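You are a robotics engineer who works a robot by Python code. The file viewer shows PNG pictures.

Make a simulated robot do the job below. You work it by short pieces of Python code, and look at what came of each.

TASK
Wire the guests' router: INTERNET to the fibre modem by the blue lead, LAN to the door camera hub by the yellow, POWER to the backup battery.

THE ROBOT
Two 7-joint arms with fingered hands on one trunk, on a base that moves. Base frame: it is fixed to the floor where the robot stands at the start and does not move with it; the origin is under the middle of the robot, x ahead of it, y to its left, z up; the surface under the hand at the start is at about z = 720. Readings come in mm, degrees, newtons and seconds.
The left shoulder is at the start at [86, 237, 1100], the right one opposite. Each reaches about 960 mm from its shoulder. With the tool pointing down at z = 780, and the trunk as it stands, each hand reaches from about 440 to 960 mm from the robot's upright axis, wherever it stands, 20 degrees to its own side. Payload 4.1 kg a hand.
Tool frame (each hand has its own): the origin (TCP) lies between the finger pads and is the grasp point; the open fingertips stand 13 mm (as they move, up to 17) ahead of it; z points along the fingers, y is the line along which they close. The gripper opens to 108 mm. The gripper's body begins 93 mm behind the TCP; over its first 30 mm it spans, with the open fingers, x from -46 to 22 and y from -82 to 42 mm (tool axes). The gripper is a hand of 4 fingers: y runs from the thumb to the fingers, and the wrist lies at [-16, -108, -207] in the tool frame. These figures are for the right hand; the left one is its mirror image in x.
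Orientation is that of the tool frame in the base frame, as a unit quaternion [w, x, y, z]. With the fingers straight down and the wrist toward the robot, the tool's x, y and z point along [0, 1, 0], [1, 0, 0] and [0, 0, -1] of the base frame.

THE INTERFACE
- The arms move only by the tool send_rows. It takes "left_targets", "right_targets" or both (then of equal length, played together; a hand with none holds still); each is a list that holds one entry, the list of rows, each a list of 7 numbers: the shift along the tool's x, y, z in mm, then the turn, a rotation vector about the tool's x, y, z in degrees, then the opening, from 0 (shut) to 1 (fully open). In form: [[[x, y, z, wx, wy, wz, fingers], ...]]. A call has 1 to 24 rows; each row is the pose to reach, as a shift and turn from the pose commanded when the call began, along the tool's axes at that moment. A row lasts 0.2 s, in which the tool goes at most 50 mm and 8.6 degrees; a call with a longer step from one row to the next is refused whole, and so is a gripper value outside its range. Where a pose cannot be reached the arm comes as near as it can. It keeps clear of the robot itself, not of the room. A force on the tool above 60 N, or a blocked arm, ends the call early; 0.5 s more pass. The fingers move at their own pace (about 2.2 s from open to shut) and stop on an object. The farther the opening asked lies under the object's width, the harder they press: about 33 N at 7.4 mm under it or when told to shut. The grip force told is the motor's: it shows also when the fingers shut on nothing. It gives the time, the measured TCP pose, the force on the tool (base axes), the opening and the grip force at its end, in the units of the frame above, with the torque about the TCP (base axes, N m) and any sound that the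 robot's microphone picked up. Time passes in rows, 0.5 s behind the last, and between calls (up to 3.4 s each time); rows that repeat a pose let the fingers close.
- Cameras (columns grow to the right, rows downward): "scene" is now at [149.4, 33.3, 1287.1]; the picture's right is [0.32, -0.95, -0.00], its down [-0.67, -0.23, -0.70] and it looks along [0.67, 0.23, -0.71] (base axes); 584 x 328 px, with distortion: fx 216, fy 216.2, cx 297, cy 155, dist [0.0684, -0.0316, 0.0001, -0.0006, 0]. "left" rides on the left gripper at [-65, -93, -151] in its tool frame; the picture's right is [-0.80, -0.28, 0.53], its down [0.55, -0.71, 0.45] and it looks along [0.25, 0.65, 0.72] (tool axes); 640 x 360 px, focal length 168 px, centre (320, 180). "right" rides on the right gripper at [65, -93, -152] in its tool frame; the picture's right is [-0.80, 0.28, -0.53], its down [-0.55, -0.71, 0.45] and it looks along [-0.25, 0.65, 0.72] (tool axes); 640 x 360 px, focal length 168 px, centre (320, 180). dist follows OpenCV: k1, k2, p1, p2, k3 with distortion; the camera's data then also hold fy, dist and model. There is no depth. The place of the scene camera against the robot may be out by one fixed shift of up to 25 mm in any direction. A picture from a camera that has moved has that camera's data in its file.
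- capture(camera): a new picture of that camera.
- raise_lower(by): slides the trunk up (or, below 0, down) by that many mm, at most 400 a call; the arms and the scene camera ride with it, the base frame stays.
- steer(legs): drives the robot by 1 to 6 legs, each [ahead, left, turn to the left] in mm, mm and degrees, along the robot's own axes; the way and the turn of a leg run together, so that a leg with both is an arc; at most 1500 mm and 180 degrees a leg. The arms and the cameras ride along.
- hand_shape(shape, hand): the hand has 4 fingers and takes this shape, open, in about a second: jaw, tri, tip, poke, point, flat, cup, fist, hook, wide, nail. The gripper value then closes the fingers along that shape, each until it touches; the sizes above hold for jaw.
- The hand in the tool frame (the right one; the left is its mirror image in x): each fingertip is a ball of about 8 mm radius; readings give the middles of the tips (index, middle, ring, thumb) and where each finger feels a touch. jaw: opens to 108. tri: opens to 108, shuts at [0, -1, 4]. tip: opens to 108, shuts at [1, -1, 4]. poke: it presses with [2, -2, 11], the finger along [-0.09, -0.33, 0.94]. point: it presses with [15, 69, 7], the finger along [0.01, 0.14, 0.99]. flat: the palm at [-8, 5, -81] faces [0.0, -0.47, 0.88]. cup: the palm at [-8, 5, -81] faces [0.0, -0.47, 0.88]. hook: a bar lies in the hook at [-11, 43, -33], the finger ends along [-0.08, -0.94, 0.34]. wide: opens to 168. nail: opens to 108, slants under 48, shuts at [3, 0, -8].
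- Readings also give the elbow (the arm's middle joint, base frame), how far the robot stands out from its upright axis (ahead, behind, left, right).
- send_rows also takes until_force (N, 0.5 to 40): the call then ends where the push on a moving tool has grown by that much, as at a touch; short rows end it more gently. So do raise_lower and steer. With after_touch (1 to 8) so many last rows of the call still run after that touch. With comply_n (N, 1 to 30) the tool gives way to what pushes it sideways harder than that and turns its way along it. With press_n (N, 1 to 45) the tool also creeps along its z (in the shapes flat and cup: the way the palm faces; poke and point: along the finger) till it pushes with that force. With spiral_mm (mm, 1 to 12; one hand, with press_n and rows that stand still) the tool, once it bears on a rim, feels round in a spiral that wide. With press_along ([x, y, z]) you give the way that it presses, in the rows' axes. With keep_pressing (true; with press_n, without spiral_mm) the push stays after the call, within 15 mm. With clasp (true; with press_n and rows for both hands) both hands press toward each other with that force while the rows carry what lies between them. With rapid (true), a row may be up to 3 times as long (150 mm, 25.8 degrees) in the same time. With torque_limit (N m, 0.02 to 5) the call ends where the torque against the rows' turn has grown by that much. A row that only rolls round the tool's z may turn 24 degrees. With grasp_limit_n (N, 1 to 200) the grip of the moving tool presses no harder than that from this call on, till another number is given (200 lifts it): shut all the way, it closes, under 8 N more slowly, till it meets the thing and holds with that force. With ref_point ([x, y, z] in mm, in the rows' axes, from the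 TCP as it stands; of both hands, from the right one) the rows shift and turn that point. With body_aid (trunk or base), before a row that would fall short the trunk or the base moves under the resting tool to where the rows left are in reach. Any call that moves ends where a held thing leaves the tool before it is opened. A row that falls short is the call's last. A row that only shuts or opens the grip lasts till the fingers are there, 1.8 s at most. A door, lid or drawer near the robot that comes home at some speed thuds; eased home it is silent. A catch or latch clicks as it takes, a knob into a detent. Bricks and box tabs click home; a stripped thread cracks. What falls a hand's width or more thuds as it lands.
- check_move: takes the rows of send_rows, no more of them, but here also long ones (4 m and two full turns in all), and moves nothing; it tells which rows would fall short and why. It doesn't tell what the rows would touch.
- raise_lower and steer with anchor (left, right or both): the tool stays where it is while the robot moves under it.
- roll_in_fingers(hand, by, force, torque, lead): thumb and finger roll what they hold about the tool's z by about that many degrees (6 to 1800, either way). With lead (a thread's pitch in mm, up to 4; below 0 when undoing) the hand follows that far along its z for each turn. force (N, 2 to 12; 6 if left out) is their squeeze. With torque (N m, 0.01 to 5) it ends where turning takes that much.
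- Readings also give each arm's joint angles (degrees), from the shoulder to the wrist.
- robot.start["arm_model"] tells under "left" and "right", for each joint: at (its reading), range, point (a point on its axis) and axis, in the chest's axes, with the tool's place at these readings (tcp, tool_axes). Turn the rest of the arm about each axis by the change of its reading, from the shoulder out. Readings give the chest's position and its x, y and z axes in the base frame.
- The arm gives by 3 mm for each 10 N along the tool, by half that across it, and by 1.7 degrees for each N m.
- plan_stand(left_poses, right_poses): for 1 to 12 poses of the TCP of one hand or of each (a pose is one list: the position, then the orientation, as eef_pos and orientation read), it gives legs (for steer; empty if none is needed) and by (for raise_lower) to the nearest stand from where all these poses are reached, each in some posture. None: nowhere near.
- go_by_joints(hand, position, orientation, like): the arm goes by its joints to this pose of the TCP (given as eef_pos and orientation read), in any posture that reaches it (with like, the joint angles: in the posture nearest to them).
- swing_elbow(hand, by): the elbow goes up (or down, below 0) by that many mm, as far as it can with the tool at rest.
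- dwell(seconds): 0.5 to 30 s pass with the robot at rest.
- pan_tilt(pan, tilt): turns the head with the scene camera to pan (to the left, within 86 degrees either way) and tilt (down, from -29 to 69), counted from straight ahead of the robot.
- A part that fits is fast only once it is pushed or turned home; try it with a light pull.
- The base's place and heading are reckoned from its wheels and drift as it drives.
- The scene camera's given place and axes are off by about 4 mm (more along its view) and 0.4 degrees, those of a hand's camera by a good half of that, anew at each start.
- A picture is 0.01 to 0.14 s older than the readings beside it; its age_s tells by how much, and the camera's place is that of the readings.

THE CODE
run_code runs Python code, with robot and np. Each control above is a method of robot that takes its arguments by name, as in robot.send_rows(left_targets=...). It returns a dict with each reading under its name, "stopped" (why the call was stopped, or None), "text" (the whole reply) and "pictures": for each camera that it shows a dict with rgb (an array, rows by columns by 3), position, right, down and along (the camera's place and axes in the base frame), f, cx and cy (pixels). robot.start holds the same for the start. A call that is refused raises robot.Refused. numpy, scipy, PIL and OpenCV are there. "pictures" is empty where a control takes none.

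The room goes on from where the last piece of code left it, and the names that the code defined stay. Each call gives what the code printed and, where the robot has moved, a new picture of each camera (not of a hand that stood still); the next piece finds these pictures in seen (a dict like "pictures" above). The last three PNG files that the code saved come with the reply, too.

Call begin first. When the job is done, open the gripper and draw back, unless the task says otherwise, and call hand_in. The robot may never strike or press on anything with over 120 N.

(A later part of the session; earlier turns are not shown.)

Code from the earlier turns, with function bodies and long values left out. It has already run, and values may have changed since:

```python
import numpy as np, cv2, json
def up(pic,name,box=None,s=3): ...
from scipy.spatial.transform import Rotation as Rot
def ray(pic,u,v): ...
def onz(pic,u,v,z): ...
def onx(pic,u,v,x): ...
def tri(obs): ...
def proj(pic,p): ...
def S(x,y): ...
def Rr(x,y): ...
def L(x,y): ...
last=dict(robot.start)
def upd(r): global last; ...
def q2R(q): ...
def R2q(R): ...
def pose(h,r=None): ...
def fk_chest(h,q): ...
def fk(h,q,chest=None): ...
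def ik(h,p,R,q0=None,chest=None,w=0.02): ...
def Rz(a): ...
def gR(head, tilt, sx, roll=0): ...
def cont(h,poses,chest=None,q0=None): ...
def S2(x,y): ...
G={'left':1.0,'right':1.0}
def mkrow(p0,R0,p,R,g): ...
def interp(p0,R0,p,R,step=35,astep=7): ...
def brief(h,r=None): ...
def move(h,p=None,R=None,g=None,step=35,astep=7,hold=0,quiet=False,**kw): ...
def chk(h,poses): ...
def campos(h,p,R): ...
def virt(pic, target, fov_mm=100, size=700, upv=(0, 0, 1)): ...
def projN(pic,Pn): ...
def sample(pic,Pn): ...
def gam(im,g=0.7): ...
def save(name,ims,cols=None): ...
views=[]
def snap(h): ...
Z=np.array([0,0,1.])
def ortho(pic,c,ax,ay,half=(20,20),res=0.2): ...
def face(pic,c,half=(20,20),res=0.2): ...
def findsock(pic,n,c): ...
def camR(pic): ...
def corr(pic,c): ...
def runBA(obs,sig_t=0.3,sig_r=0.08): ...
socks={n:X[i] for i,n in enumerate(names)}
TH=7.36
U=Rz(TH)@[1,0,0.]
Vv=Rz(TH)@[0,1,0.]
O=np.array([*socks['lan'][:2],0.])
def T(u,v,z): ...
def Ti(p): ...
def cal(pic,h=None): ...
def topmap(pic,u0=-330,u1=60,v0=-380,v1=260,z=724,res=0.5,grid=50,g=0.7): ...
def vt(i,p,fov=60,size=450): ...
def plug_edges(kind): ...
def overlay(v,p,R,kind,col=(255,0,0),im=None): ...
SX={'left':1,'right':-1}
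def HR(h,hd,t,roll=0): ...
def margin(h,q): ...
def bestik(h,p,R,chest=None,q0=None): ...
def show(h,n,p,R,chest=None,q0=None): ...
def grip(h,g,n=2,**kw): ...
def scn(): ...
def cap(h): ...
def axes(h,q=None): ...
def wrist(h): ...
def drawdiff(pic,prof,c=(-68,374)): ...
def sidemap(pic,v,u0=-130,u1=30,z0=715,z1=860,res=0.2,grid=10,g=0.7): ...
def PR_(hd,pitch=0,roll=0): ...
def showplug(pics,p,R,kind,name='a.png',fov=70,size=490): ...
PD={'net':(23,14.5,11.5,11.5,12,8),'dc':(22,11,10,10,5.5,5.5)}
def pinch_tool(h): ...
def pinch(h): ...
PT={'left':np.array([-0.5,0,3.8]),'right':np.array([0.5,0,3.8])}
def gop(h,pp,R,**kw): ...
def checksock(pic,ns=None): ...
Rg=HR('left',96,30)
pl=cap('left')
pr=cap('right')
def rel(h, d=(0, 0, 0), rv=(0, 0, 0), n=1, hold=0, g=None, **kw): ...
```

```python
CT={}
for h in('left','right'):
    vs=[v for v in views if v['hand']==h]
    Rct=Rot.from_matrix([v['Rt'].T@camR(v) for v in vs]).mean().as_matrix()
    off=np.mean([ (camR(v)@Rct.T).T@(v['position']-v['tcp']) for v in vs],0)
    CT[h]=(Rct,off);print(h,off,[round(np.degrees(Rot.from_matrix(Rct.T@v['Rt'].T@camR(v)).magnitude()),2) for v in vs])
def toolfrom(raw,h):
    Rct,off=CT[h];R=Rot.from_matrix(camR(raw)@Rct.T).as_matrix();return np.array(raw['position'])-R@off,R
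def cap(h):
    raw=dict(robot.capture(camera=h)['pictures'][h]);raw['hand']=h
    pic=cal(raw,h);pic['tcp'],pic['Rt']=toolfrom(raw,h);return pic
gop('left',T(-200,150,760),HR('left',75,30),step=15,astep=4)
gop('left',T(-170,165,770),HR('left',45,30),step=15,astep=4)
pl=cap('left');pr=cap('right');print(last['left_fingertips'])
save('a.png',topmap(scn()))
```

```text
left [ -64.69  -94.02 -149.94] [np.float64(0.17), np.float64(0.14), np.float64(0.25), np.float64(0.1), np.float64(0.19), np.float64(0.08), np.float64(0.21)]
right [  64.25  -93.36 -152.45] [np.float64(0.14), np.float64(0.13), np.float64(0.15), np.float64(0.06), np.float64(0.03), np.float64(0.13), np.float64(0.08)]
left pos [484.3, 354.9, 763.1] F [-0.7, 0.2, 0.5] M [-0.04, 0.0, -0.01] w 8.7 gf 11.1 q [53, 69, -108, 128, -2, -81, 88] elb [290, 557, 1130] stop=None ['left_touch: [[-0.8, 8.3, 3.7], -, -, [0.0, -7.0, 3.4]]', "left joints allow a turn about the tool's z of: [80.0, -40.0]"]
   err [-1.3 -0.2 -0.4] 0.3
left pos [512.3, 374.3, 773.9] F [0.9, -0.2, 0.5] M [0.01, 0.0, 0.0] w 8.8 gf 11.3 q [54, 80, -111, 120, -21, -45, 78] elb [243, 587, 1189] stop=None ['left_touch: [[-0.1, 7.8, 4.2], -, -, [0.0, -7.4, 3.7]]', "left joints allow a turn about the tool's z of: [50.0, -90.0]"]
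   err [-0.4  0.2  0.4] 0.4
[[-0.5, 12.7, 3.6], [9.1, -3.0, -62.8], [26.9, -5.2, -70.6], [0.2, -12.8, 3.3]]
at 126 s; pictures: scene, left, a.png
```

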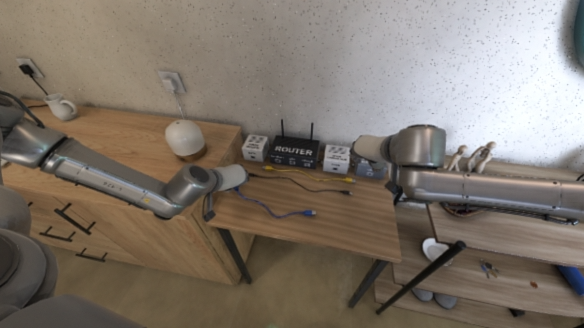

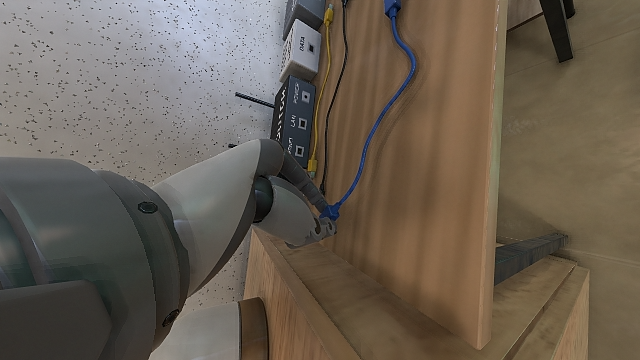

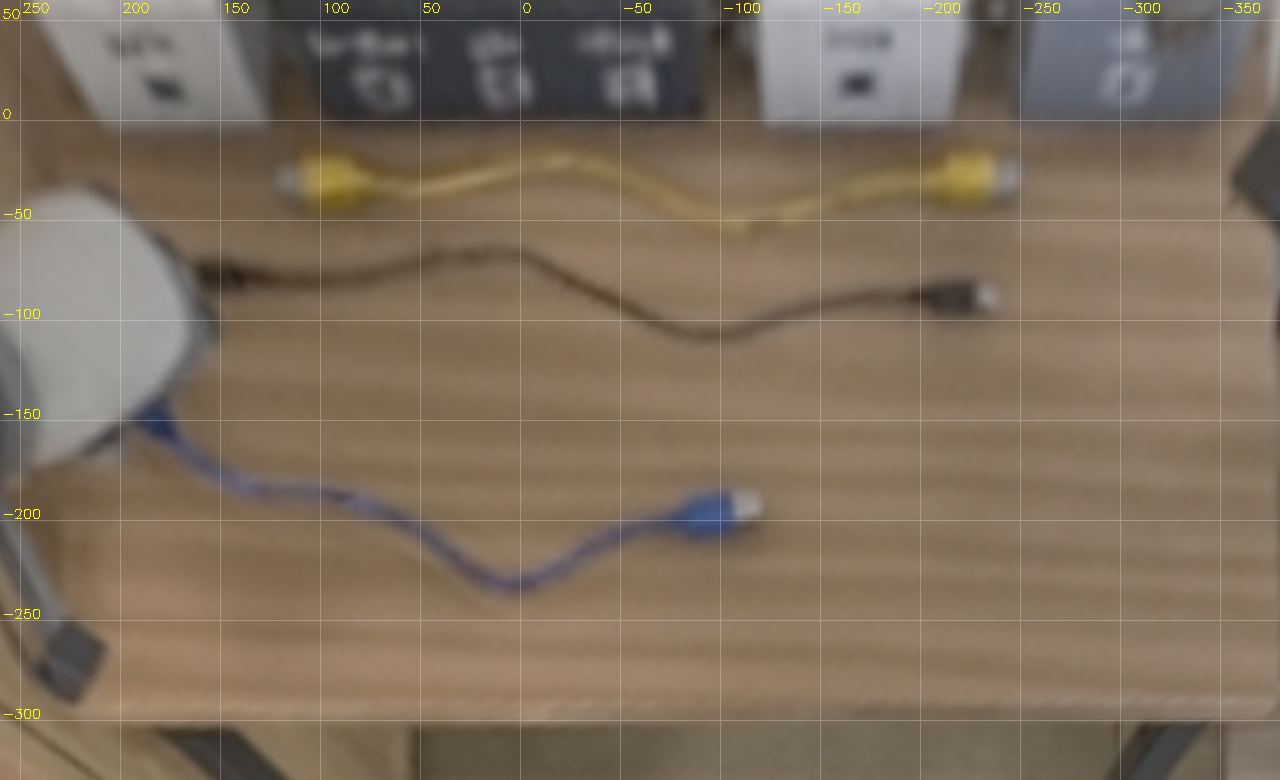

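```python
def dist_env(Pn):
    t=np.c_[(Pn-O)@U,(Pn-O)@Vv,Pn[:,2]];out={}
    def box(lo,hi): return np.linalg.norm(np.maximum(np.maximum(np.array(lo)-t,t-np.array(hi)),0),axis=1)
    out['cab']=box((-320,249,0),(120,1200,800));out['table']=box((-290,-378,0),(110,228,721))
    out['dev']=box((0,-355,720),(100,208,786));out['shelf']=box((-250,-1200,0),(110,-450,796));out['post']=box((-275,-505,0),(-245,-478,825))
    out['tray']=box((-180,-800,790),(0,-465,845));out['fig']=box((-40,-680,790),(70,-490,940));out['wall']=np.maximum(105-t[:,0],0)
    out['ant']=np.minimum(box((85,53,780),(100,68,885)),box((85,-68,780),(100,-53,885)))
    rr=np.hypot(t[:,0]+68,t[:,1]-374);zz=np.linspace(800,935,28);rad=np.interp(zz,[800,890,910,925,935],[57,57,47,32,10])
    out['diff']=np.min(np.hypot(np.maximum(rr[:,None]-rad,0),t[:,2:3]-zz),axis=1)
    return out
def clear(h,q=None,verbose=True):
    q=np.array(q if q is not None else last[h+'_joint angles'],float)
    p,R,J=fk(h,q);a=axes(h,q)[5]*(1 if h=='left' else -1)
    W=p+R@np.array([16*SX[h],-108,-207.])
    S_=[(W,50),(W+62*a,40),(p+R@np.array([-65*SX[h],-93,-152.]),22),(J[3],65),(J[6],38)]
    fa=J[4]
    S_+=[(W+62*a+(fa+40*a-W-62*a)*s,38) for s in np.linspace(0,1,7)]+[(fa+(J[3]-fa)*s,55) for s in np.linspace(0,1,3)]
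    Pn=np.array([s[0] for s in S_]);rad=np.array([s[1] for s in S_])
    d={k:(round(float((v-rad).min())),int((v-rad).argmin())) for k,v in dist_env(Pn).items()}
    d=sorted(d.items(),key=lambda x:x[1][0])[:3]
    if verbose: print('   clear',h,d)
    return d[0][1][0]
clear('left')
r=upd(robot.swing_elbow(hand='left',by=-130));brief('left');clear('left')
gop('left',T(-140,160,770),HR('left',20,30),step=15,astep=4);clear('left')
r=upd(robot.raise_lower(by=-70,anchor='both'));brief('left');clear('left');clear('right')
gop('left',T(-90,160,762),HR('left',0,30),step=15,astep=4);clear('left')
```

```text
clear left [('cab', (94, 1)), ('table', (140, 2)), ('diff', (201, 4))]
left pos [512.8, 374.1, 773.9] F [-0.9, 0.2, -0.1] M [-0.02, -0.02, -0.01] w 8.9 gf 11.8 q [10, 70, -53, 123, -2, -47, 35] elb [132, 592, 1059] stop=None ['left_touch: [[-1.3, 8.6, 4.4], -, -, [-1.7, -7.3, 3.2]]']
   clear left [('cab', (108, 1)), ('table', (141, 2)), ('diff', (199, 4))]
left pos [542.7, 371.8, 774.0] F [0.3, 0.7, -0.3] M [-0.03, 0.03, 0.0] w 8.3 gf 11.6 q [20, 78, -63, 115, 8, -19, 17] elb [163, 603, 1115] stop=None ['left_touch: [[-1.8, 9.9, 4.6], -, -, [-0.9, -5.6, 3.6]]', "left joints allow a turn about the tool's z of: [50.0, -150.0]"]
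   err [-0.  -1.6  0.5] 0.2
   clear left [('cab', (69, 2)), ('table', (134, 2)), ('diff', (145, 4))]
left pos [543.2, 374.3, 774.0] F [-0.7, 0.7, 0.4] M [0.03, -0.03, -0.02] w 8.3 gf 10.8 q [27, 86, -66, 123, 15, -20, 18] elb [164, 610, 1107] stop=None ['left_touch: [[-0.9, 9.0, 4.7], -, -, [0.3, -6.2, 4.1]]']
   clear left [('cab', (67, 2)), ('table', (133, 2)), ('diff', (144, 4))]
   clear right [('post', (210, 9)), ('tray', (223, 8)), ('shelf', (239, 8))]
left pos [591.8, 379.9, 766.8] F [-0.8, -0.5, 1.1] M [0.01, 0.02, 0.02] w 8.8 gf 11.1 q [68, 84, -112, 110, 37, 7, -6] elb [250, 584, 1177] stop=None ['left_touch: [[-1.6, 8.1, 4.2], -, -, [-0.7, -6.6, 4.0]]', "left joints allow a turn about the tool's z of: [230.0, 0.0]"]
   err [-0.3 -0.4  1.3] 0.6
   clear left [('cab', (45, 2)), ('diff', (70, 0)), ('table', (126, 2))]
at 133 s; pictures: scene, left
```

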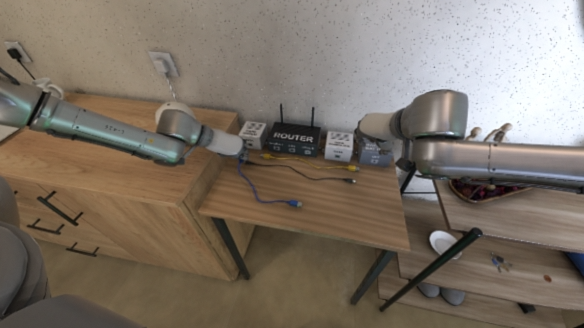

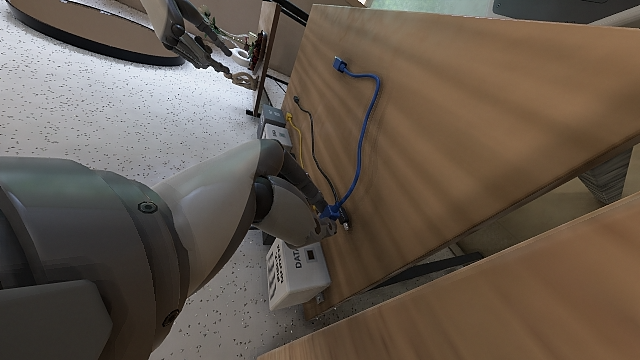

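```python
gop('left',T(-125,160,770),HR('left',22,30),step=15,astep=4);clear('left')
z=last['left_elbow'][2]
if last['left_joint angles'][5]<-8:
    r=upd(robot.swing_elbow(hand='left',by=930-z));brief('left');clear('left')
```

```text
left pos [557.9, 374.7, 772.7] F [0.2, 0.5, -0.3] M [-0.01, -0.05, 0.02] w 9.1 gf 11.1 q [28, 85, -63, 123, 22, -24, 13] elb [175, 608, 1094] stop=None ['left_touch: [[-0.9, 7.9, 3.6], -, -, [0.2, -6.6, 3.6]]', "left joints allow a turn about the tool's z of: [240.0, -200.0]"]
   err [ 0.3 -0.6 -0.8] 0.5
   clear left [('cab', (69, 2)), ('table', (131, 2)), ('diff', (135, 4))]
left pos [557.4, 374.5, 772.6] F [-1.1, -0.4, -0.9] M [0.02, 0.01, 0.0] w 8.5 gf 11.4 q [3, 60, -17, 126, 46, -53, -28] elb [116, 564, 926] stop=None ['left_touch: [[-0.9, 7.9, 3.7], -, -, [-0.2, -7.9, 4.0]]']
   clear left [('cab', (71, 2)), ('table', (132, 2)), ('diff', (138, 4))]
at 136 s; pictures: scene, left
```

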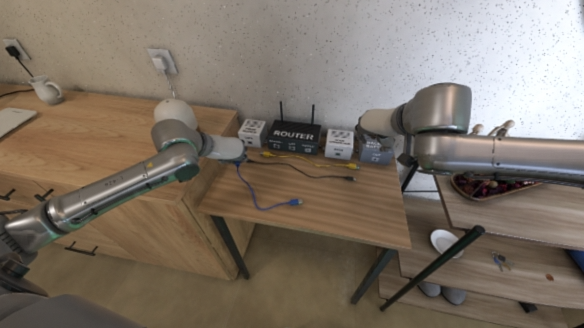

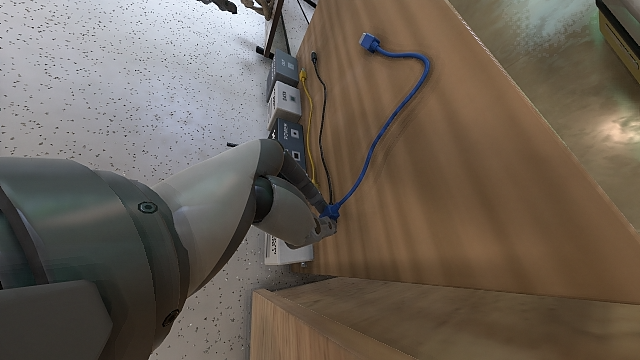

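```python
gop('left',T(-75,160,755),HR('left',0,30),step=15,astep=4);clear('left')
move('right',T(-40,-100,880),HR('right',-10,45));clear('right')
move('right',T(30,55,845),HR('right',10,60),step=25);clear('right')
pl=cap('left');pr=cap('right')
def inhand0(h,tilt=30):
    # nominal plug pose in the tool frame
    R0=gR(0,tilt,SX[h]);return PT[h]+R0.T@np.array([0.5,0,-3.3]),R0.T
ihp,ihR=inhand0('left')
def plugpose(pic,ihp,ihR): return pic['tcp']+pic['Rt']@ihp,pic['Rt']@ihR
p,R=plugpose(pl,ihp,ihR);showplug([pl,pr],p,R,'net',size=560)
```

```text
left pos [607.3, 382.5, 759.4] F [1.1, 0.0, -0.5] M [0.03, 0.0, 0.03] w 10.1 gf 11.5 q [15, 66, -24, 110, 83, -47, -67] elb [175, 578, 973] stop=None ['left_touch: [[-2.0, 7.2, 3.8], -, -, [-0.8, -7.3, 4.6]]', "left joints allow a turn about the tool's z of: [220.0, -120.0]"]
   err [0.3 0.2 0.9] 0.4
   clear left [('cab', (38, 2)), ('diff', (57, 0)), ('table', (120, 2))]
right pos [675.5, 127.8, 879.7] F [0.0, 0.5, -0.1] M [-0.02, -0.02, -0.02] w 35.6 gf 0.2 q [78, 30, -88, 103, 22, -46, 17] elb [463, -307, 1076] stop=None ['left_touch: [[-2.0, 7.5, 4.0], -, -, [-1.2, -7.5, 2.5]]', "right joints allow a turn about the tool's z of: [120.0, -170.0]"]
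   err [-1.  -1.3 -0.3] 0.4
   clear right [('post', (161, 11)), ('tray', (167, 11)), ('shelf', (185, 11))]
right pos [726.6, 293.9, 846.4] F [-0.5, 0.0, -0.6] M [-0.01, 0.0, -0.01] w 35.6 gf 0.0 q [75, 6, -88, 64, 10, -15, 3] elb [451, -165, 1021] stop=None ['left_touch: [[-2.6, 8.3, 4.4], -, -, [-1.0, -7.4, 3.5]]', "right joints allow a turn about the tool's z of: [30.0, -50.0]"]
   err [0.5 2.1 1.4] 0.4
   clear right [('dev', (120, 2)), ('table', (125, 2)), ('ant', (146, 4))]
at 142 s; pictures: scene, right, left, a.png
```

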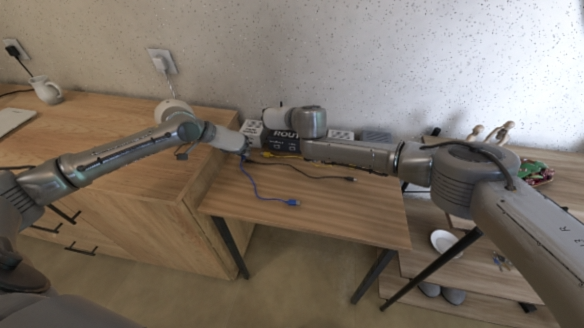

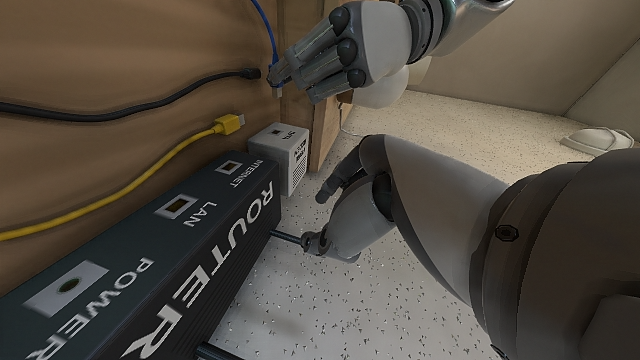

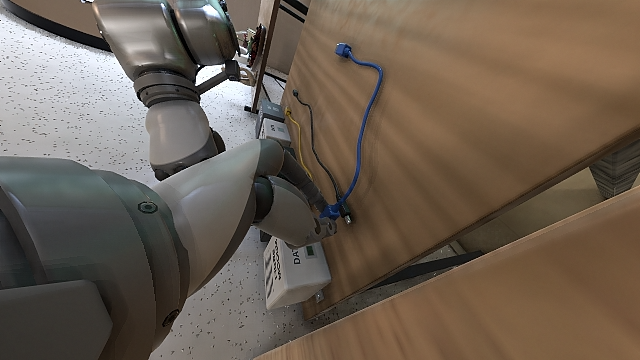

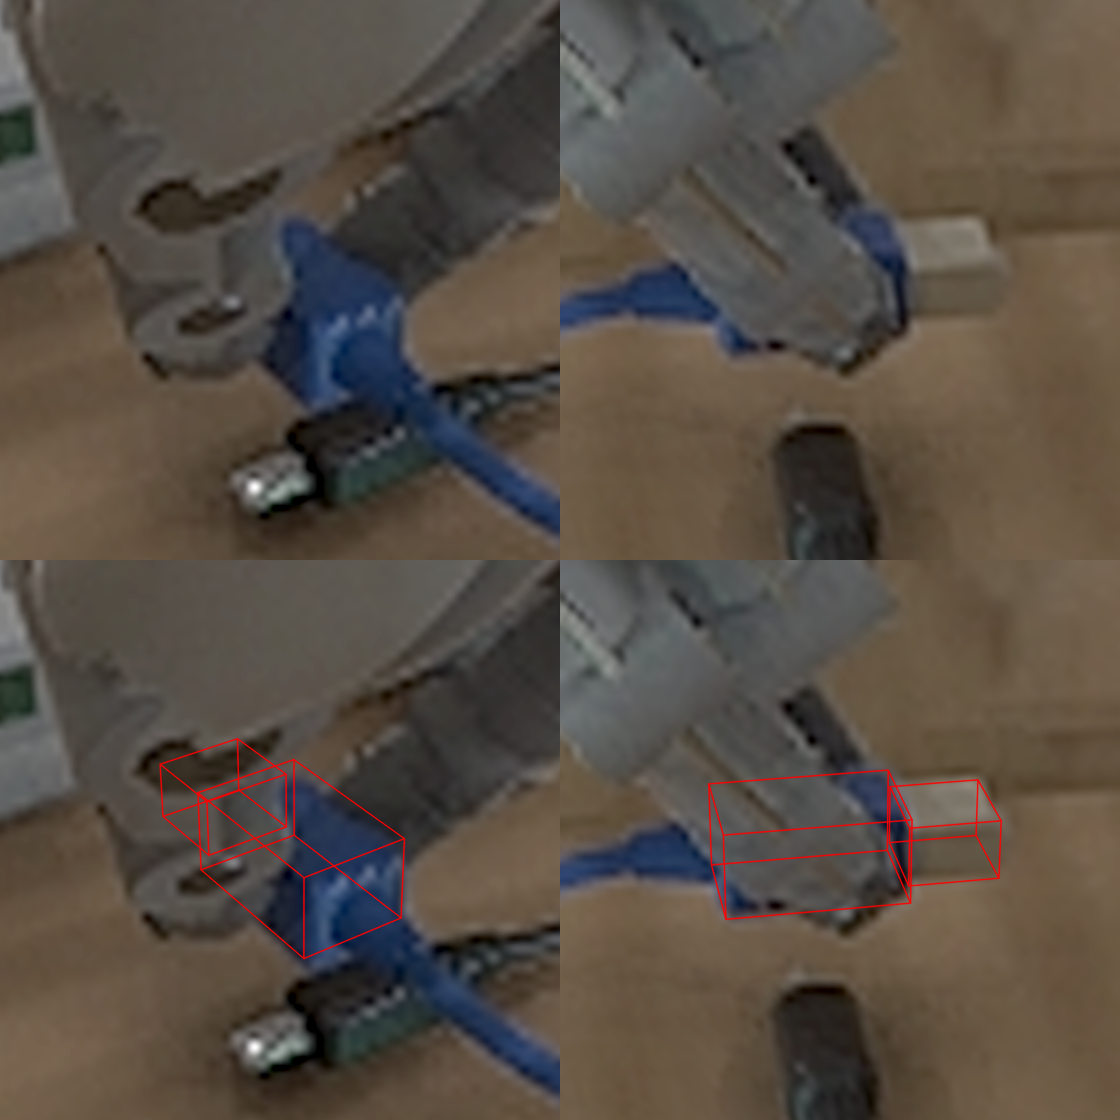

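```python
IH={'left':(ihp,ihR)}
KIND={'left':'net','right':'net'}
def tipoff(h): d=PD[KIND[h]];return np.array([d[0]/2+d[3],0,0])
def plugnow(h,pic=None):
    pic=pic or cap(h);p,R=plugpose(pic,*IH[h]);return p,R,p+R@tipoff(h)
def servo(h,tip,Rp=None,iters=3,tol=0.35,step=8,**kw):
    Rp=PR_(0) if Rp is None else Rp
    for i in range(iters):
        pic=cap(h)
        Rt=Rp@IH[h][1].T;pt=np.array(tip)-Rp@tipoff(h)-Rt@IH[h][0]
        d=pt-pic['tcp'];rv=np.degrees(Rot.from_matrix(Rt@pic['Rt'].T).as_rotvec())
        if np.linalg.norm(d)<tol and np.linalg.norm(rv)<0.4: break
        n=int(min(23,max(1,np.ceil(np.linalg.norm(d)/step),np.ceil(np.linalg.norm(rv)/4))))
        r=rel(h,d,rv,n=n,hold=1,**kw)
        if r['stopped']: print(r['stopped']);break
    p,R,t=plugnow(h);print('tip',Ti(t),'ypr',Rot.from_matrix(Rz(-TH)@R).as_euler('ZYX',degrees=True));brief(h)
def drawsock(v,im,n,col=(0,255,0),du=0):
    c=socks[n]+U*du
    if n in('pow','bat'): P_=[c+3.1*(Vv*np.cos(a)+Z*np.sin(a)) for a in np.linspace(0,6.283,20)]
    else: P_=[c+Vv*a*6.5+Z*b*4.3 for a,b in[(1,1),(-1,1),(-1,-1),(1,-1)]]
    cv2.polylines(im,[np.array([proj(v,p)*16 for p in P_]).astype(np.int32)],True,col,1,cv2.LINE_AA,4)
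    return im
def look(h,n,pics=None,fov=70,size=560,name='a.png'):
    own=cap(h);oth=cap('right' if h=='left' else 'left')
    p,R,t=plugnow(h,own);t1=[];t2=[]
    for pic in pics or [own,oth]:
        v=virt(pic,p+R@[10,0,0],fov,size);t1.append(gam(v['rgb']));t2.append(drawsock(v,overlay(v,p,R,KIND[h]),n))
    save(name,t1+t2,len(t1));return own,oth
servo('left',socks['modem']-25*U,until_force=4);clear('left')
servo('left',socks['modem']-5*U,until_force=4);clear('left')
pl,pr=look('left','modem')
```

```text
tip [-25.13 166.15 742.68] ypr [-0.04  0.19 -0.02]
left pos [632.8, 389.9, 749.6] F [0.0, -0.7, 0.3] M [0.03, -0.02, -0.01] w 9.9 gf 11.1 q [19, 63, -25, 104, 84, -48, -71] elb [190, 568, 965] stop=None ['left_touch: [[-0.3, 8.9, 3.7], -, -, [-1.2, -5.4, 3.7]]', "left joints allow a turn about the tool's z of: [220.0, -120.0]"]
   clear left [('cab', (29, 2)), ('diff', (33, 0)), ('table', (111, 2))]
tip [ -4.24 165.62 742.65] ypr [ 0.06  0.44 -0.12]
left pos [652.6, 393.7, 749.5] F [0.0, 0.0, -0.2] M [0.03, 0.02, -0.03] w 8.1 gf 11.0 q [23, 62, -26, 100, 86, -50, -73] elb [214, 560, 967] stop=None ['left_touch: [[-1.5, 9.5, 3.8], -, -, [0.6, -6.2, 4.1]]', "left joints allow a turn about the tool's z of: [110.0, -120.0]"]
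   clear left [('diff', (22, 0)), ('cab', (29, 2)), ('table', (112, 2))]
at 149 s; pictures: scene, left, a.png
```

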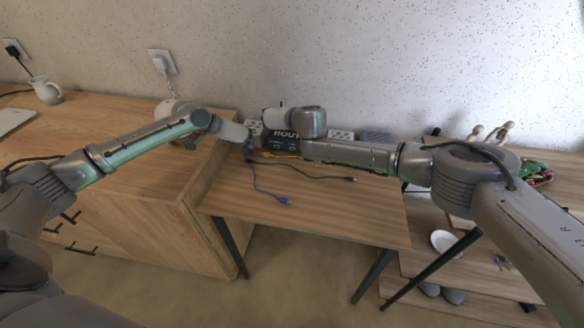

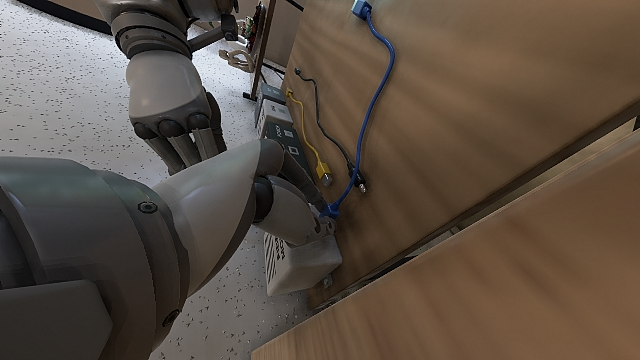

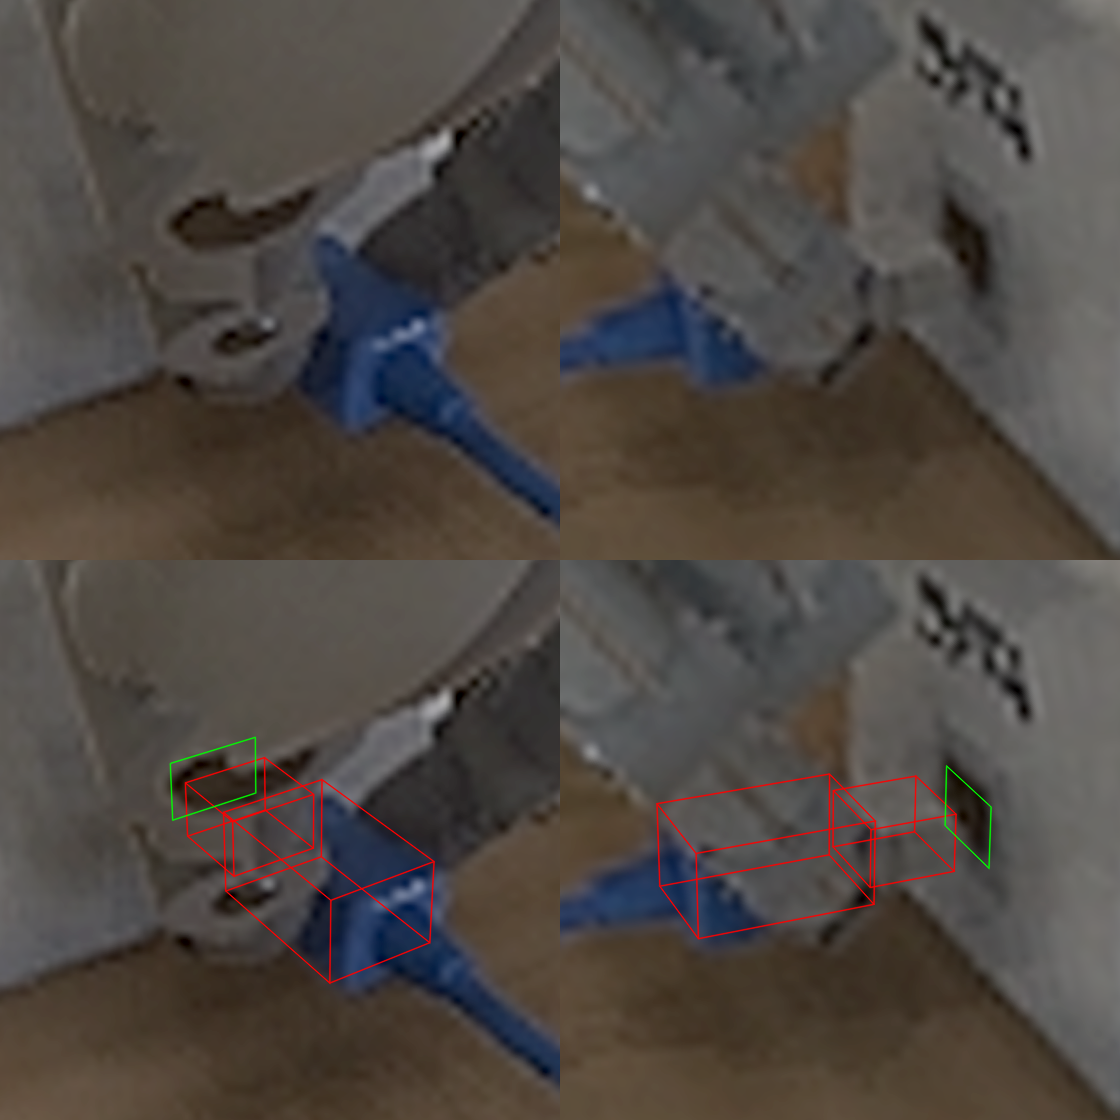

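```python
def capavg(h,n=4):
    pics=[cap(h) for i in range(n)];pic=pics[-1]
    pic['rgb']=np.mean([p['rgb'] for p in pics],0).astype(np.float32);return pic
def stretch(im,lo=1,hi=99):
    im=im.astype(np.float32);a,b=np.percentile(im,lo),np.percentile(im,hi)
    return (np.clip((im-a)/(b-a),0,1)*255).astype(np.uint8)
pr=capavg('right',6)
p,R,t=plugnow('left')
v=virt(pr,t-8*U,50,750);v['rgb']=stretch(v['rgb'])
save('a.png',[v['rgb'],drawsock(v,overlay(v,p,R,'net',im=v['rgb'].copy()),'modem')])
checksock(pr)
```

```text
inet score 0.97 dv 0.8 dz 1.0
   lan score 0.97 dv 0.8 dz 1.2
   pow score 0.96 dv 0.8 dz 1.2
at 149 s; pictures: a.png
```

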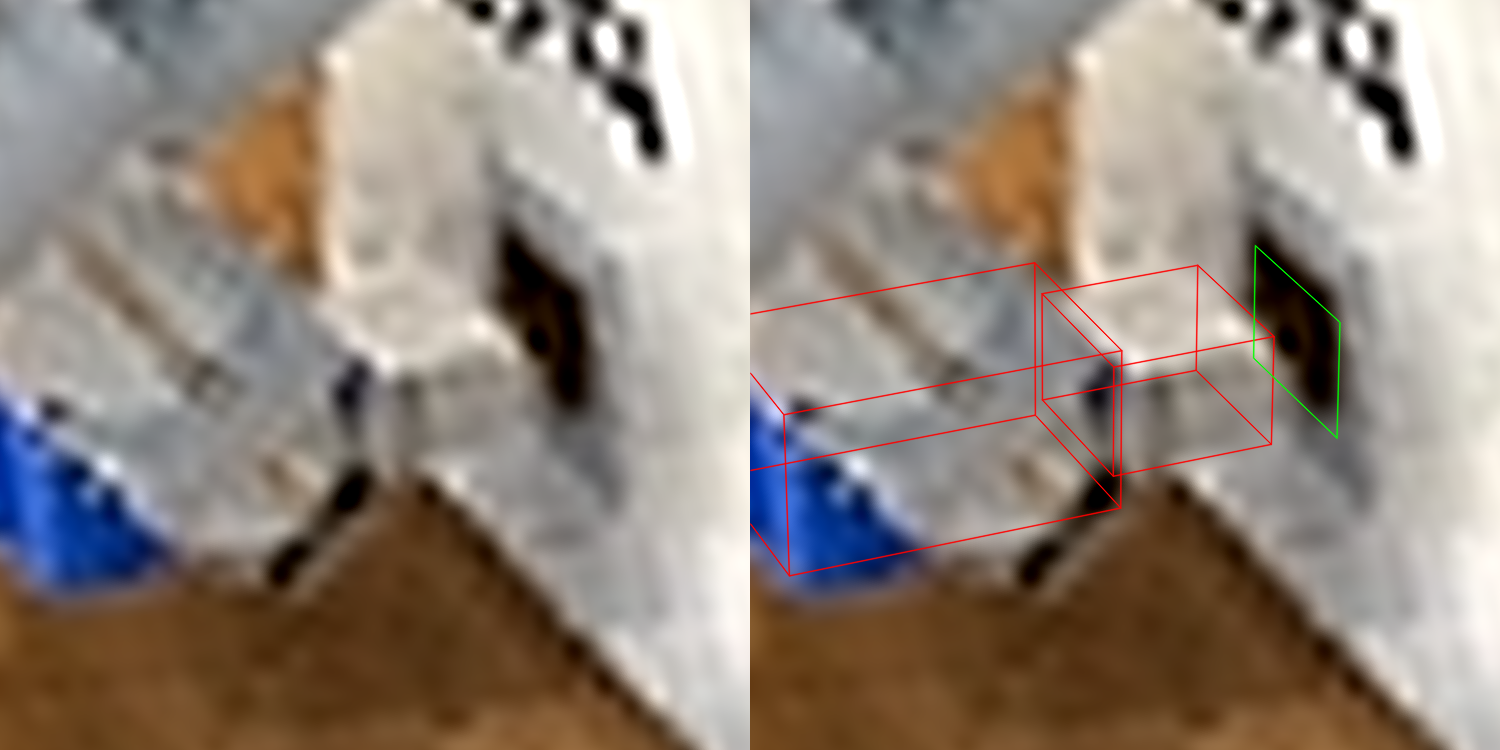

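```python
def zoomtip(h,n,fov=50,size=750,name='a.png'):
    o='right' if h=='left' else 'left'
    pr=capavg(o,5);p,R,t=plugnow(h)
    v=virt(pr,socks[n]-10*U,fov,size);v['rgb']=stretch(v['rgb'])
    save(name,[v['rgb'],drawsock(v,overlay(v,p,R,KIND[h],im=v['rgb'].copy()),n)])
    pe,Re=pose(h);print('tip cam',Ti(t),'tip eef',Ti(pe+Re@IH[h][0]+Re@IH[h][1]@tipoff(h)))
    return v
rel('left',2.2*Z+3*U,n=3,hold=1,until_force=3);brief('left')
v=zoomtip('left','modem')
```

```text
left pos [656.9, 394.4, 753.5] F [-0.1, -0.1, 0.0] M [0.0, -0.02, -0.01] w 8.2 gf 11.3 q [23, 62, -26, 99, 86, -50, -73] elb [216, 558, 965] stop=None ['left_touch: [[-0.5, 8.1, 4.8], -, -, [0.3, -6.0, 3.4]]', "left joints allow a turn about the tool's z of: [110.0, -120.0]"]
tip cam [ -0.31 167.07 744.17] tip eef [ -0.5  165.68 746.53]
at 151 s; pictures: scene, left, a.png
```

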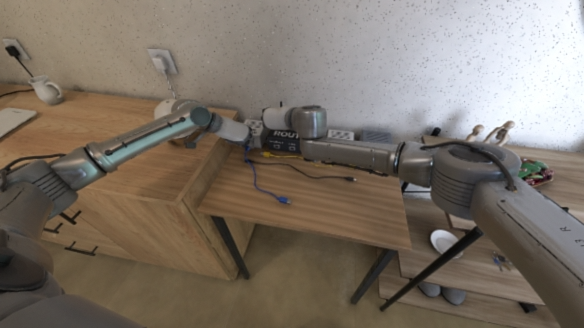

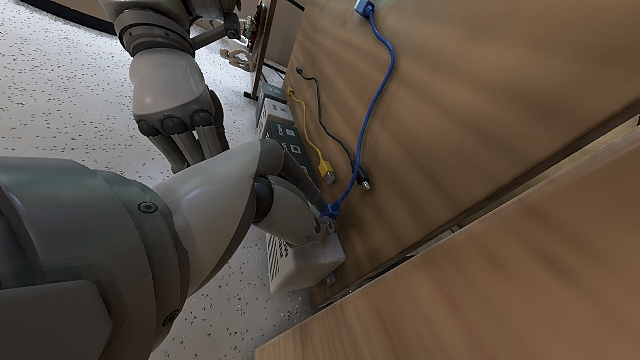

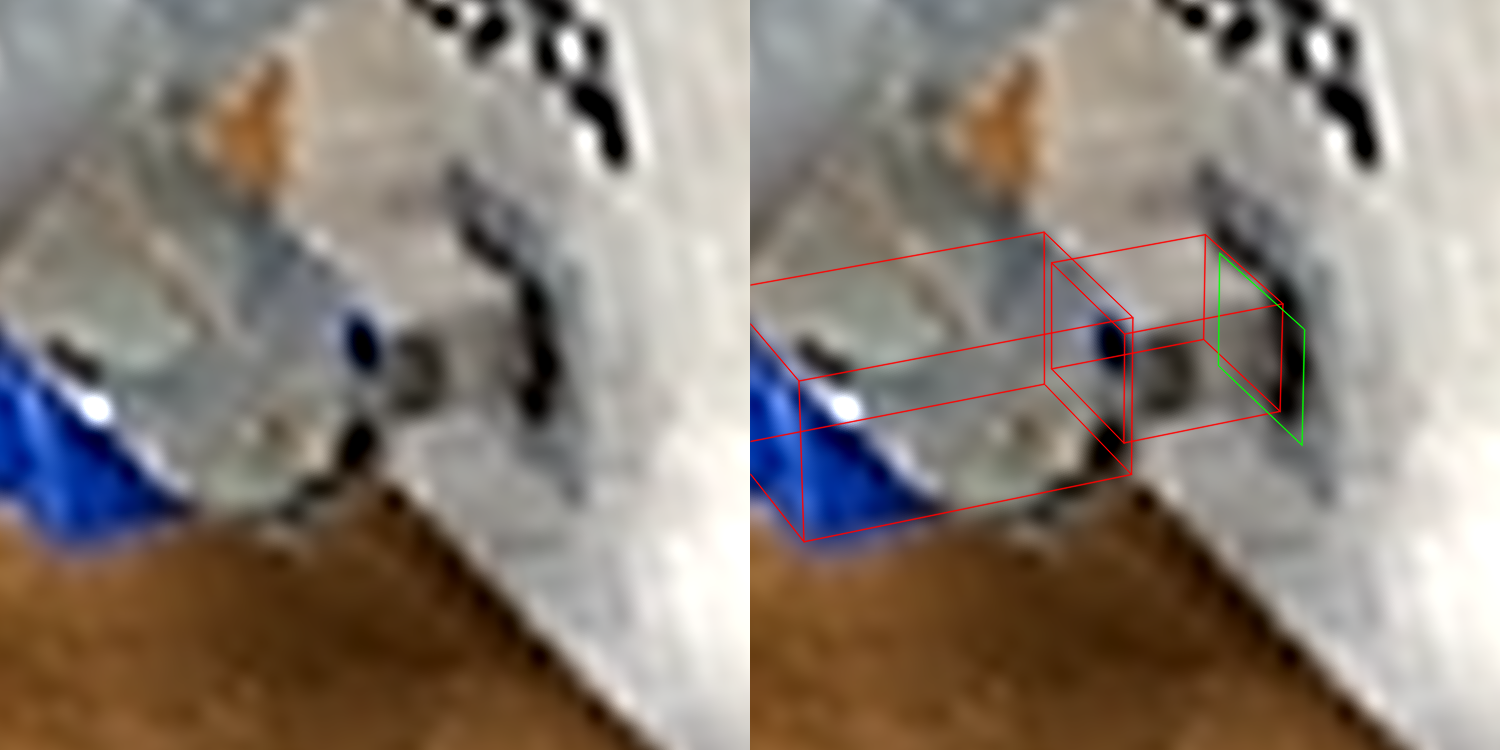

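```python
def FT(h): return Rz(-TH)@np.array(last[h+'_force'])
def tipe(h):
    pe,Re=pose(h);return Ti(pe+Re@IH[h][0]+Re@IH[h][1]@tipoff(h))
rel('left',-0.7*Vv,n=1)
rel('left',8*U,n=16,hold=2,until_force=4);brief('left');print(FT('left'))
v=zoomtip('left','modem')
```

```text
left pos [661.6, 394.7, 753.3] F [-0.1, 0.3, -0.3] M [-0.02, 0.0, 0.01] w 8.6 gf 21.3 q [24, 61, -26, 98, 86, -50, -73] elb [219, 557, 964] stop=stopped in row 12 (left hand): the force on the tool changed by as much as was asked; the commanded pose now lies on the row's line, as far along as the tool got ['left_touch: [[-0.8, 9.6, 4.3], -, -, [0.7, -5.9, 4.2]]', "left joints allow a turn about the tool's z of: [110.0, -120.0]", "stopped in row 12 (left hand): the force on the tool changed by as much as was asked; the commanded pose now lies on the row's line, as far along as the tool got"]
[-0.06  0.31 -0.3 ]
tip cam [  2.68 164.74 746.03] tip eef [  4.2  165.37 746.33]
at 154 s; pictures: scene, left, a.png
```

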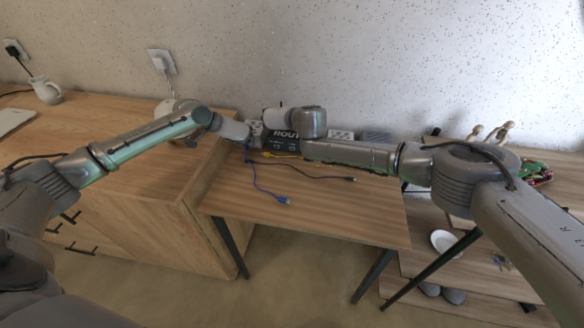

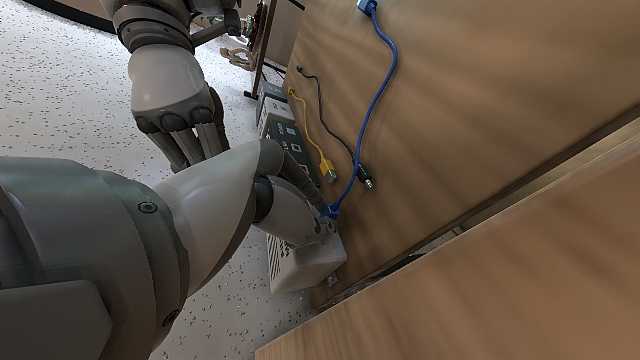

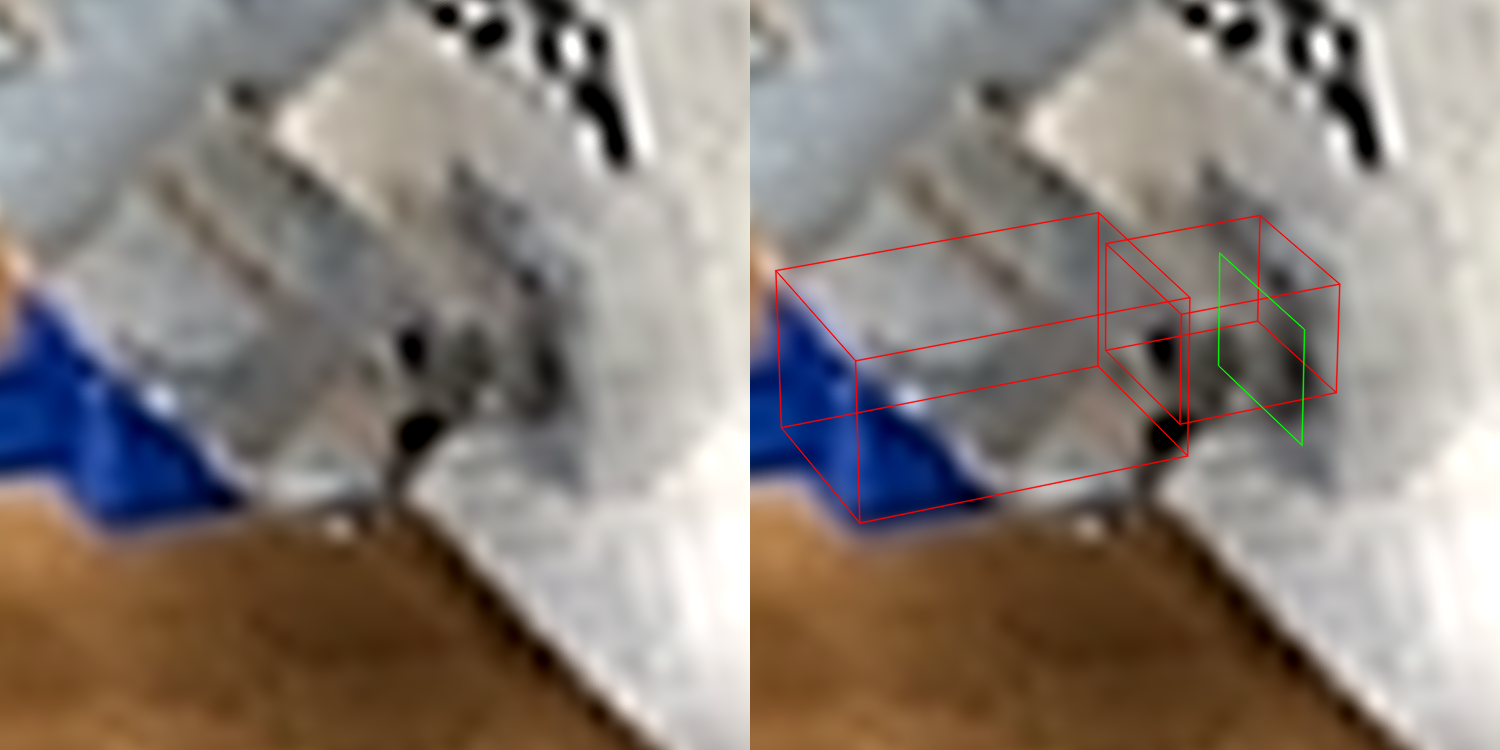

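```python
for i in range(5):
    r=rel('left',0.7*U,n=1,hold=3)
    print(i,'F',FT('left'),'M',last['left_moment'],'tip',tipe('left'),'gf',last['left_finger_force'],'w',last['left_width'],r['stopped'],[l for l in r['text'].split('\n') if 'mean' in l or 'sound' in l or 'hear' in l])
    if abs(FT('left')[0])>7: break
v=zoomtip('left','modem')
print(r['text'])
```

```text
0 F [-0.54  0.47 -0.1 ] M [0.0, 0.02, 0.03] tip [  4.37 165.15 746.73] gf 11.3 w 8.9 None ['left_mean force: [-0.82, 0.25, -0.75]', 'right_mean force: [0.06, -0.25, 0.09]']
1 F [-3.17  0.41 -1.2 ] M [-0.06, -0.01, 0.02] tip [  5.16 164.31 746.08] gf 24.6 w 8.8 None ['left_mean force: [-2.43, 0.01, -0.79]', 'right_mean force: [-0.14, -0.01, -0.09]']
2 F [-3.51  0.15  0.9 ] M [-0.01, -0.01, -0.02] tip [  5.17 165.22 744.68] gf 25.4 w 8.7 None ['left_mean force: [-3.34, -0.48, -0.18]', 'right_mean force: [0.46, -0.17, -0.27]']
3 F [-4.07 -0.28  0.  ] M [0.01, 0.02, 0.01] tip [  5.17 165.22 744.68] gf 24.7 w 8.7 None ['left_mean force: [-3.95, -0.26, 0.06]', 'right_mean force: [-0.05, -0.16, -0.25]']
4 F [-6.11 -1.23  0.2 ] M [-0.02, 0.03, -0.07] tip [  5.72 165.51 744.58] gf 24.8 w 9.0 None ['left_mean force: [-5.29, -2.07, 0.69]', 'right_mean force: [0.08, -0.29, 0.01]']
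tip cam [  3.83 165.64 744.87] tip eef [  5.72 165.51 744.58]
clock: 159.6
left_eef_pos: [663.1, 395.1, 751.6]
left_orientation: [-0.015, 0.965, 0.062, 0.255]
left_force: [-5.9, -2.0, 0.2]
left_mean force: [-5.29, -2.07, 0.69]
left_moment: [-0.02, 0.03, -0.07]
left_width: 9.0
left_finger_force: 24.8
left_shape: tip
left_fingertips: [[-1.0, 11.6, 4.0], [8.6, -2.6, -64.1], [27.4, -3.5, -70.7], [-0.8, -10.4, 2.5]]
left_touch: [[-1.2, 8.7, 3.3], -, -, [-1.5, -6.2, 2.5]]
left_joint angles: [24.1, 61.0, -26.3, 97.7, 86.3, -50.8, -73.7]
left_elbow: [226.1, 554.2, 965.7]
right_eef_pos: [727.3, 293.3, 848.2]
right_orientation: [0.497, -0.133, 0.854, 0.076]
right_force: [0.2, 0.3, 0.1]
right_mean force: [0.08, -0.29, 0.01]
right_moment: [0.01, 0.01, -0.01]
right_width: 35.6
right_finger_force: 0.0
right_shape: tip
right_fingertips: [[-0.6, 25.9, 4.8], [-9.0, -3.7, -52.1], [-27.2, -7.7, -60.0], [-2.2, -27.3, 3.1]]
right_joint angles: [74.7, 6.6, -87.5, 64.2, 9.8, -15.2, 3.3]
right_elbow: [450.3, -169.1, 1020.0]
left joints allow a turn about the tool's z of: [110.0, -120.0]
trunk travel left (down, up): [-633.0, 307.0]
robot x, y, heading: [0.8, 3.8, -0.2]
stands out: [753.0, 289.0, 640.0, 309.0]
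chest position: [4.8, 2.9, 1125.7]
chest axes: [[1.0, 0.0, -0.0036], [0.0, 1.0, -0.0022], [0.0036, 0.0022, 1.0]]
head pan, tilt: [18.7, 45.1]
at 160 s; pictures: scene, a.png
```

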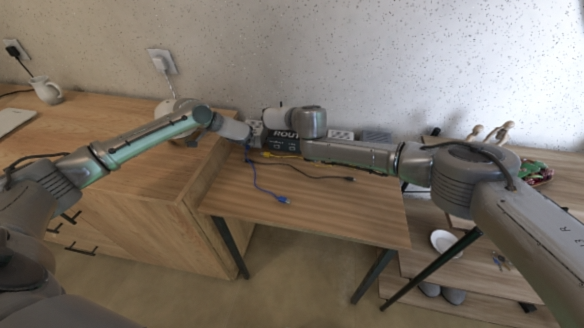

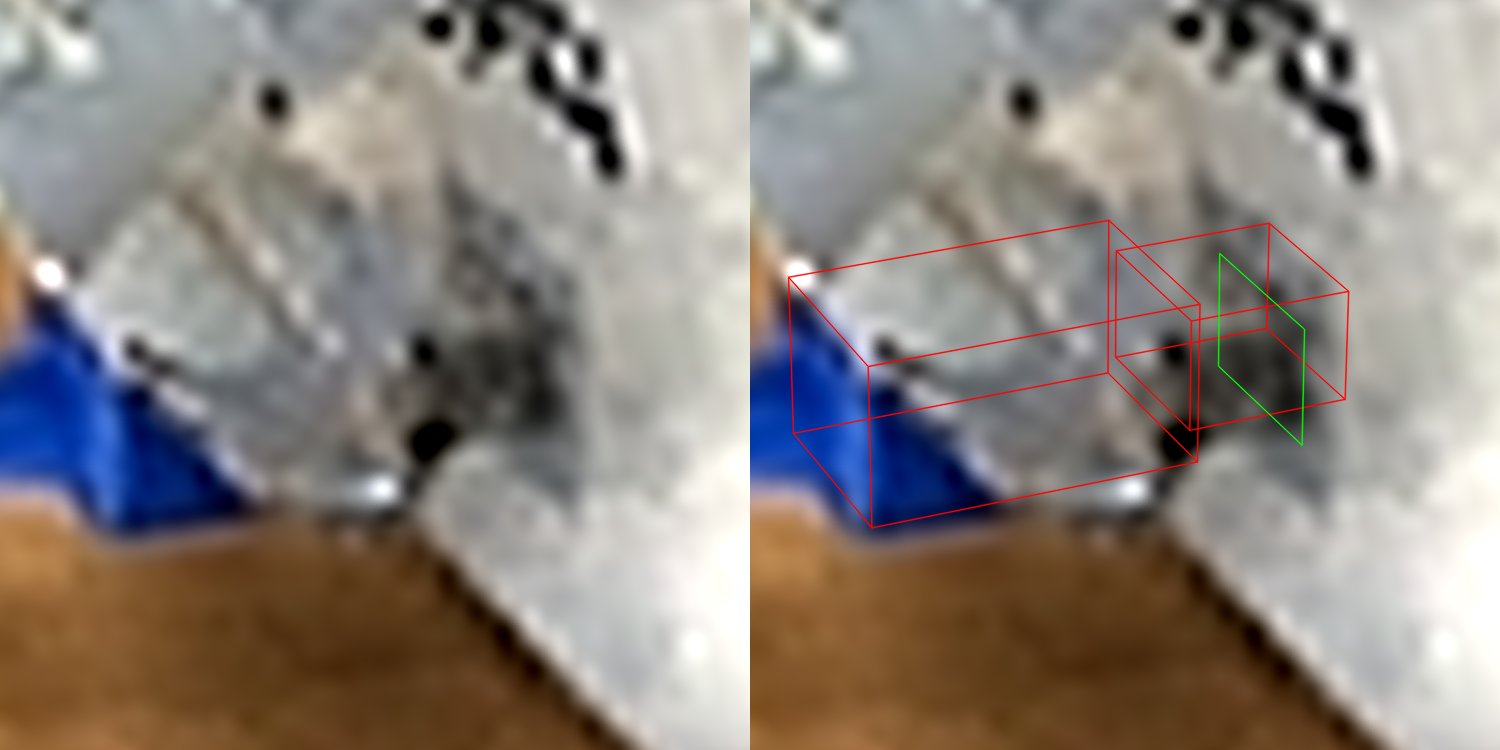

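```python
def MF(h): return Rz(-TH)@np.array(last.get(h+'_mean force',last[h+'_force']))
def extra(r):
    known=('clock','left_','right_','trunk travel','robot x','stands out','chest','head pan','left joints','right joints')
    return [l for l in r['text'].split('\n') if not l.startswith(known)]
def creep(h,n,du=0.7,fmax=12,gain=0.2):
    for i in range(n):
        F=MF(h);lat=np.where(abs(F[1:])>0.6,np.clip(F[1:]*gain,-0.7,0.7),0)
        d=(du if F[0]>-fmax else 0)*U+lat[0]*Vv+lat[1]*Z
        r=rel(h,d,n=1,hold=3)
        print(i,'lat',lat.round(2),'F',MF(h),'M',Rz(-TH)@last[h+'_moment'],'tip',tipe(h),'gf',last[h+'_finger_force'],'w',last[h+'_width'],extra(r))
        if r['stopped'] or MF(h)[0]<-fmax: break
creep('left',8,fmax=11)
v=zoomtip('left','modem')
```

```text
0 lat [-0.28  0.14] F [-6.16 -0.65 -0.11] M [-0.02  0.05  0.  ] tip [  5.73 164.12 743.84] gf 25.0 w 8.5 []
1 lat [-0.13  0.  ] F [-6.51 -0.56  0.09] M [-0.02  0.05  0.03] tip [  5.73 164.12 743.84] gf 24.5 w 8.6 []
2 lat [0. 0.] F [-6.82 -0.41 -0.21] M [-0.02  0.03  0.02] tip [  5.91 164.1  744.09] gf 25.1 w 8.6 []
3 lat [0. 0.] F [-6.28 -0.53 -0.86] M [-0.06 -0.    0.03] tip [  6.39 165.47 744.99] gf 24.7 w 8.6 []
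4 lat [ 0.   -0.17] F [-6.37  0.41 -0.71] M [-0.02  0.04  0.02] tip [  6.68 165.43 744.49] gf 25.4 w 8.5 []
5 lat [ 0.   -0.14] F [-6.67  0.22 -0.35] M [ 0.01 -0.    0.05] tip [  6.66 165.21 744.59] gf 24.5 w 8.1 []
6 lat [0. 0.] F [-7.8   0.31  0.28] M [-0.02  0.03  0.02] tip [  9.08 164.19 745.09] gf 24.7 w 8.1 []
7 lat [0. 0.] F [-8.57  0.3   0.26] M [-0.03  0.06  0.01] tip [  9.36 164.26 745.29] gf 24.9 w 8.1 []
tip cam [  8.01 164.67 745.04] tip eef [  9.36 164.26 745.29]
at 167 s; pictures: scene, left, a.png
```

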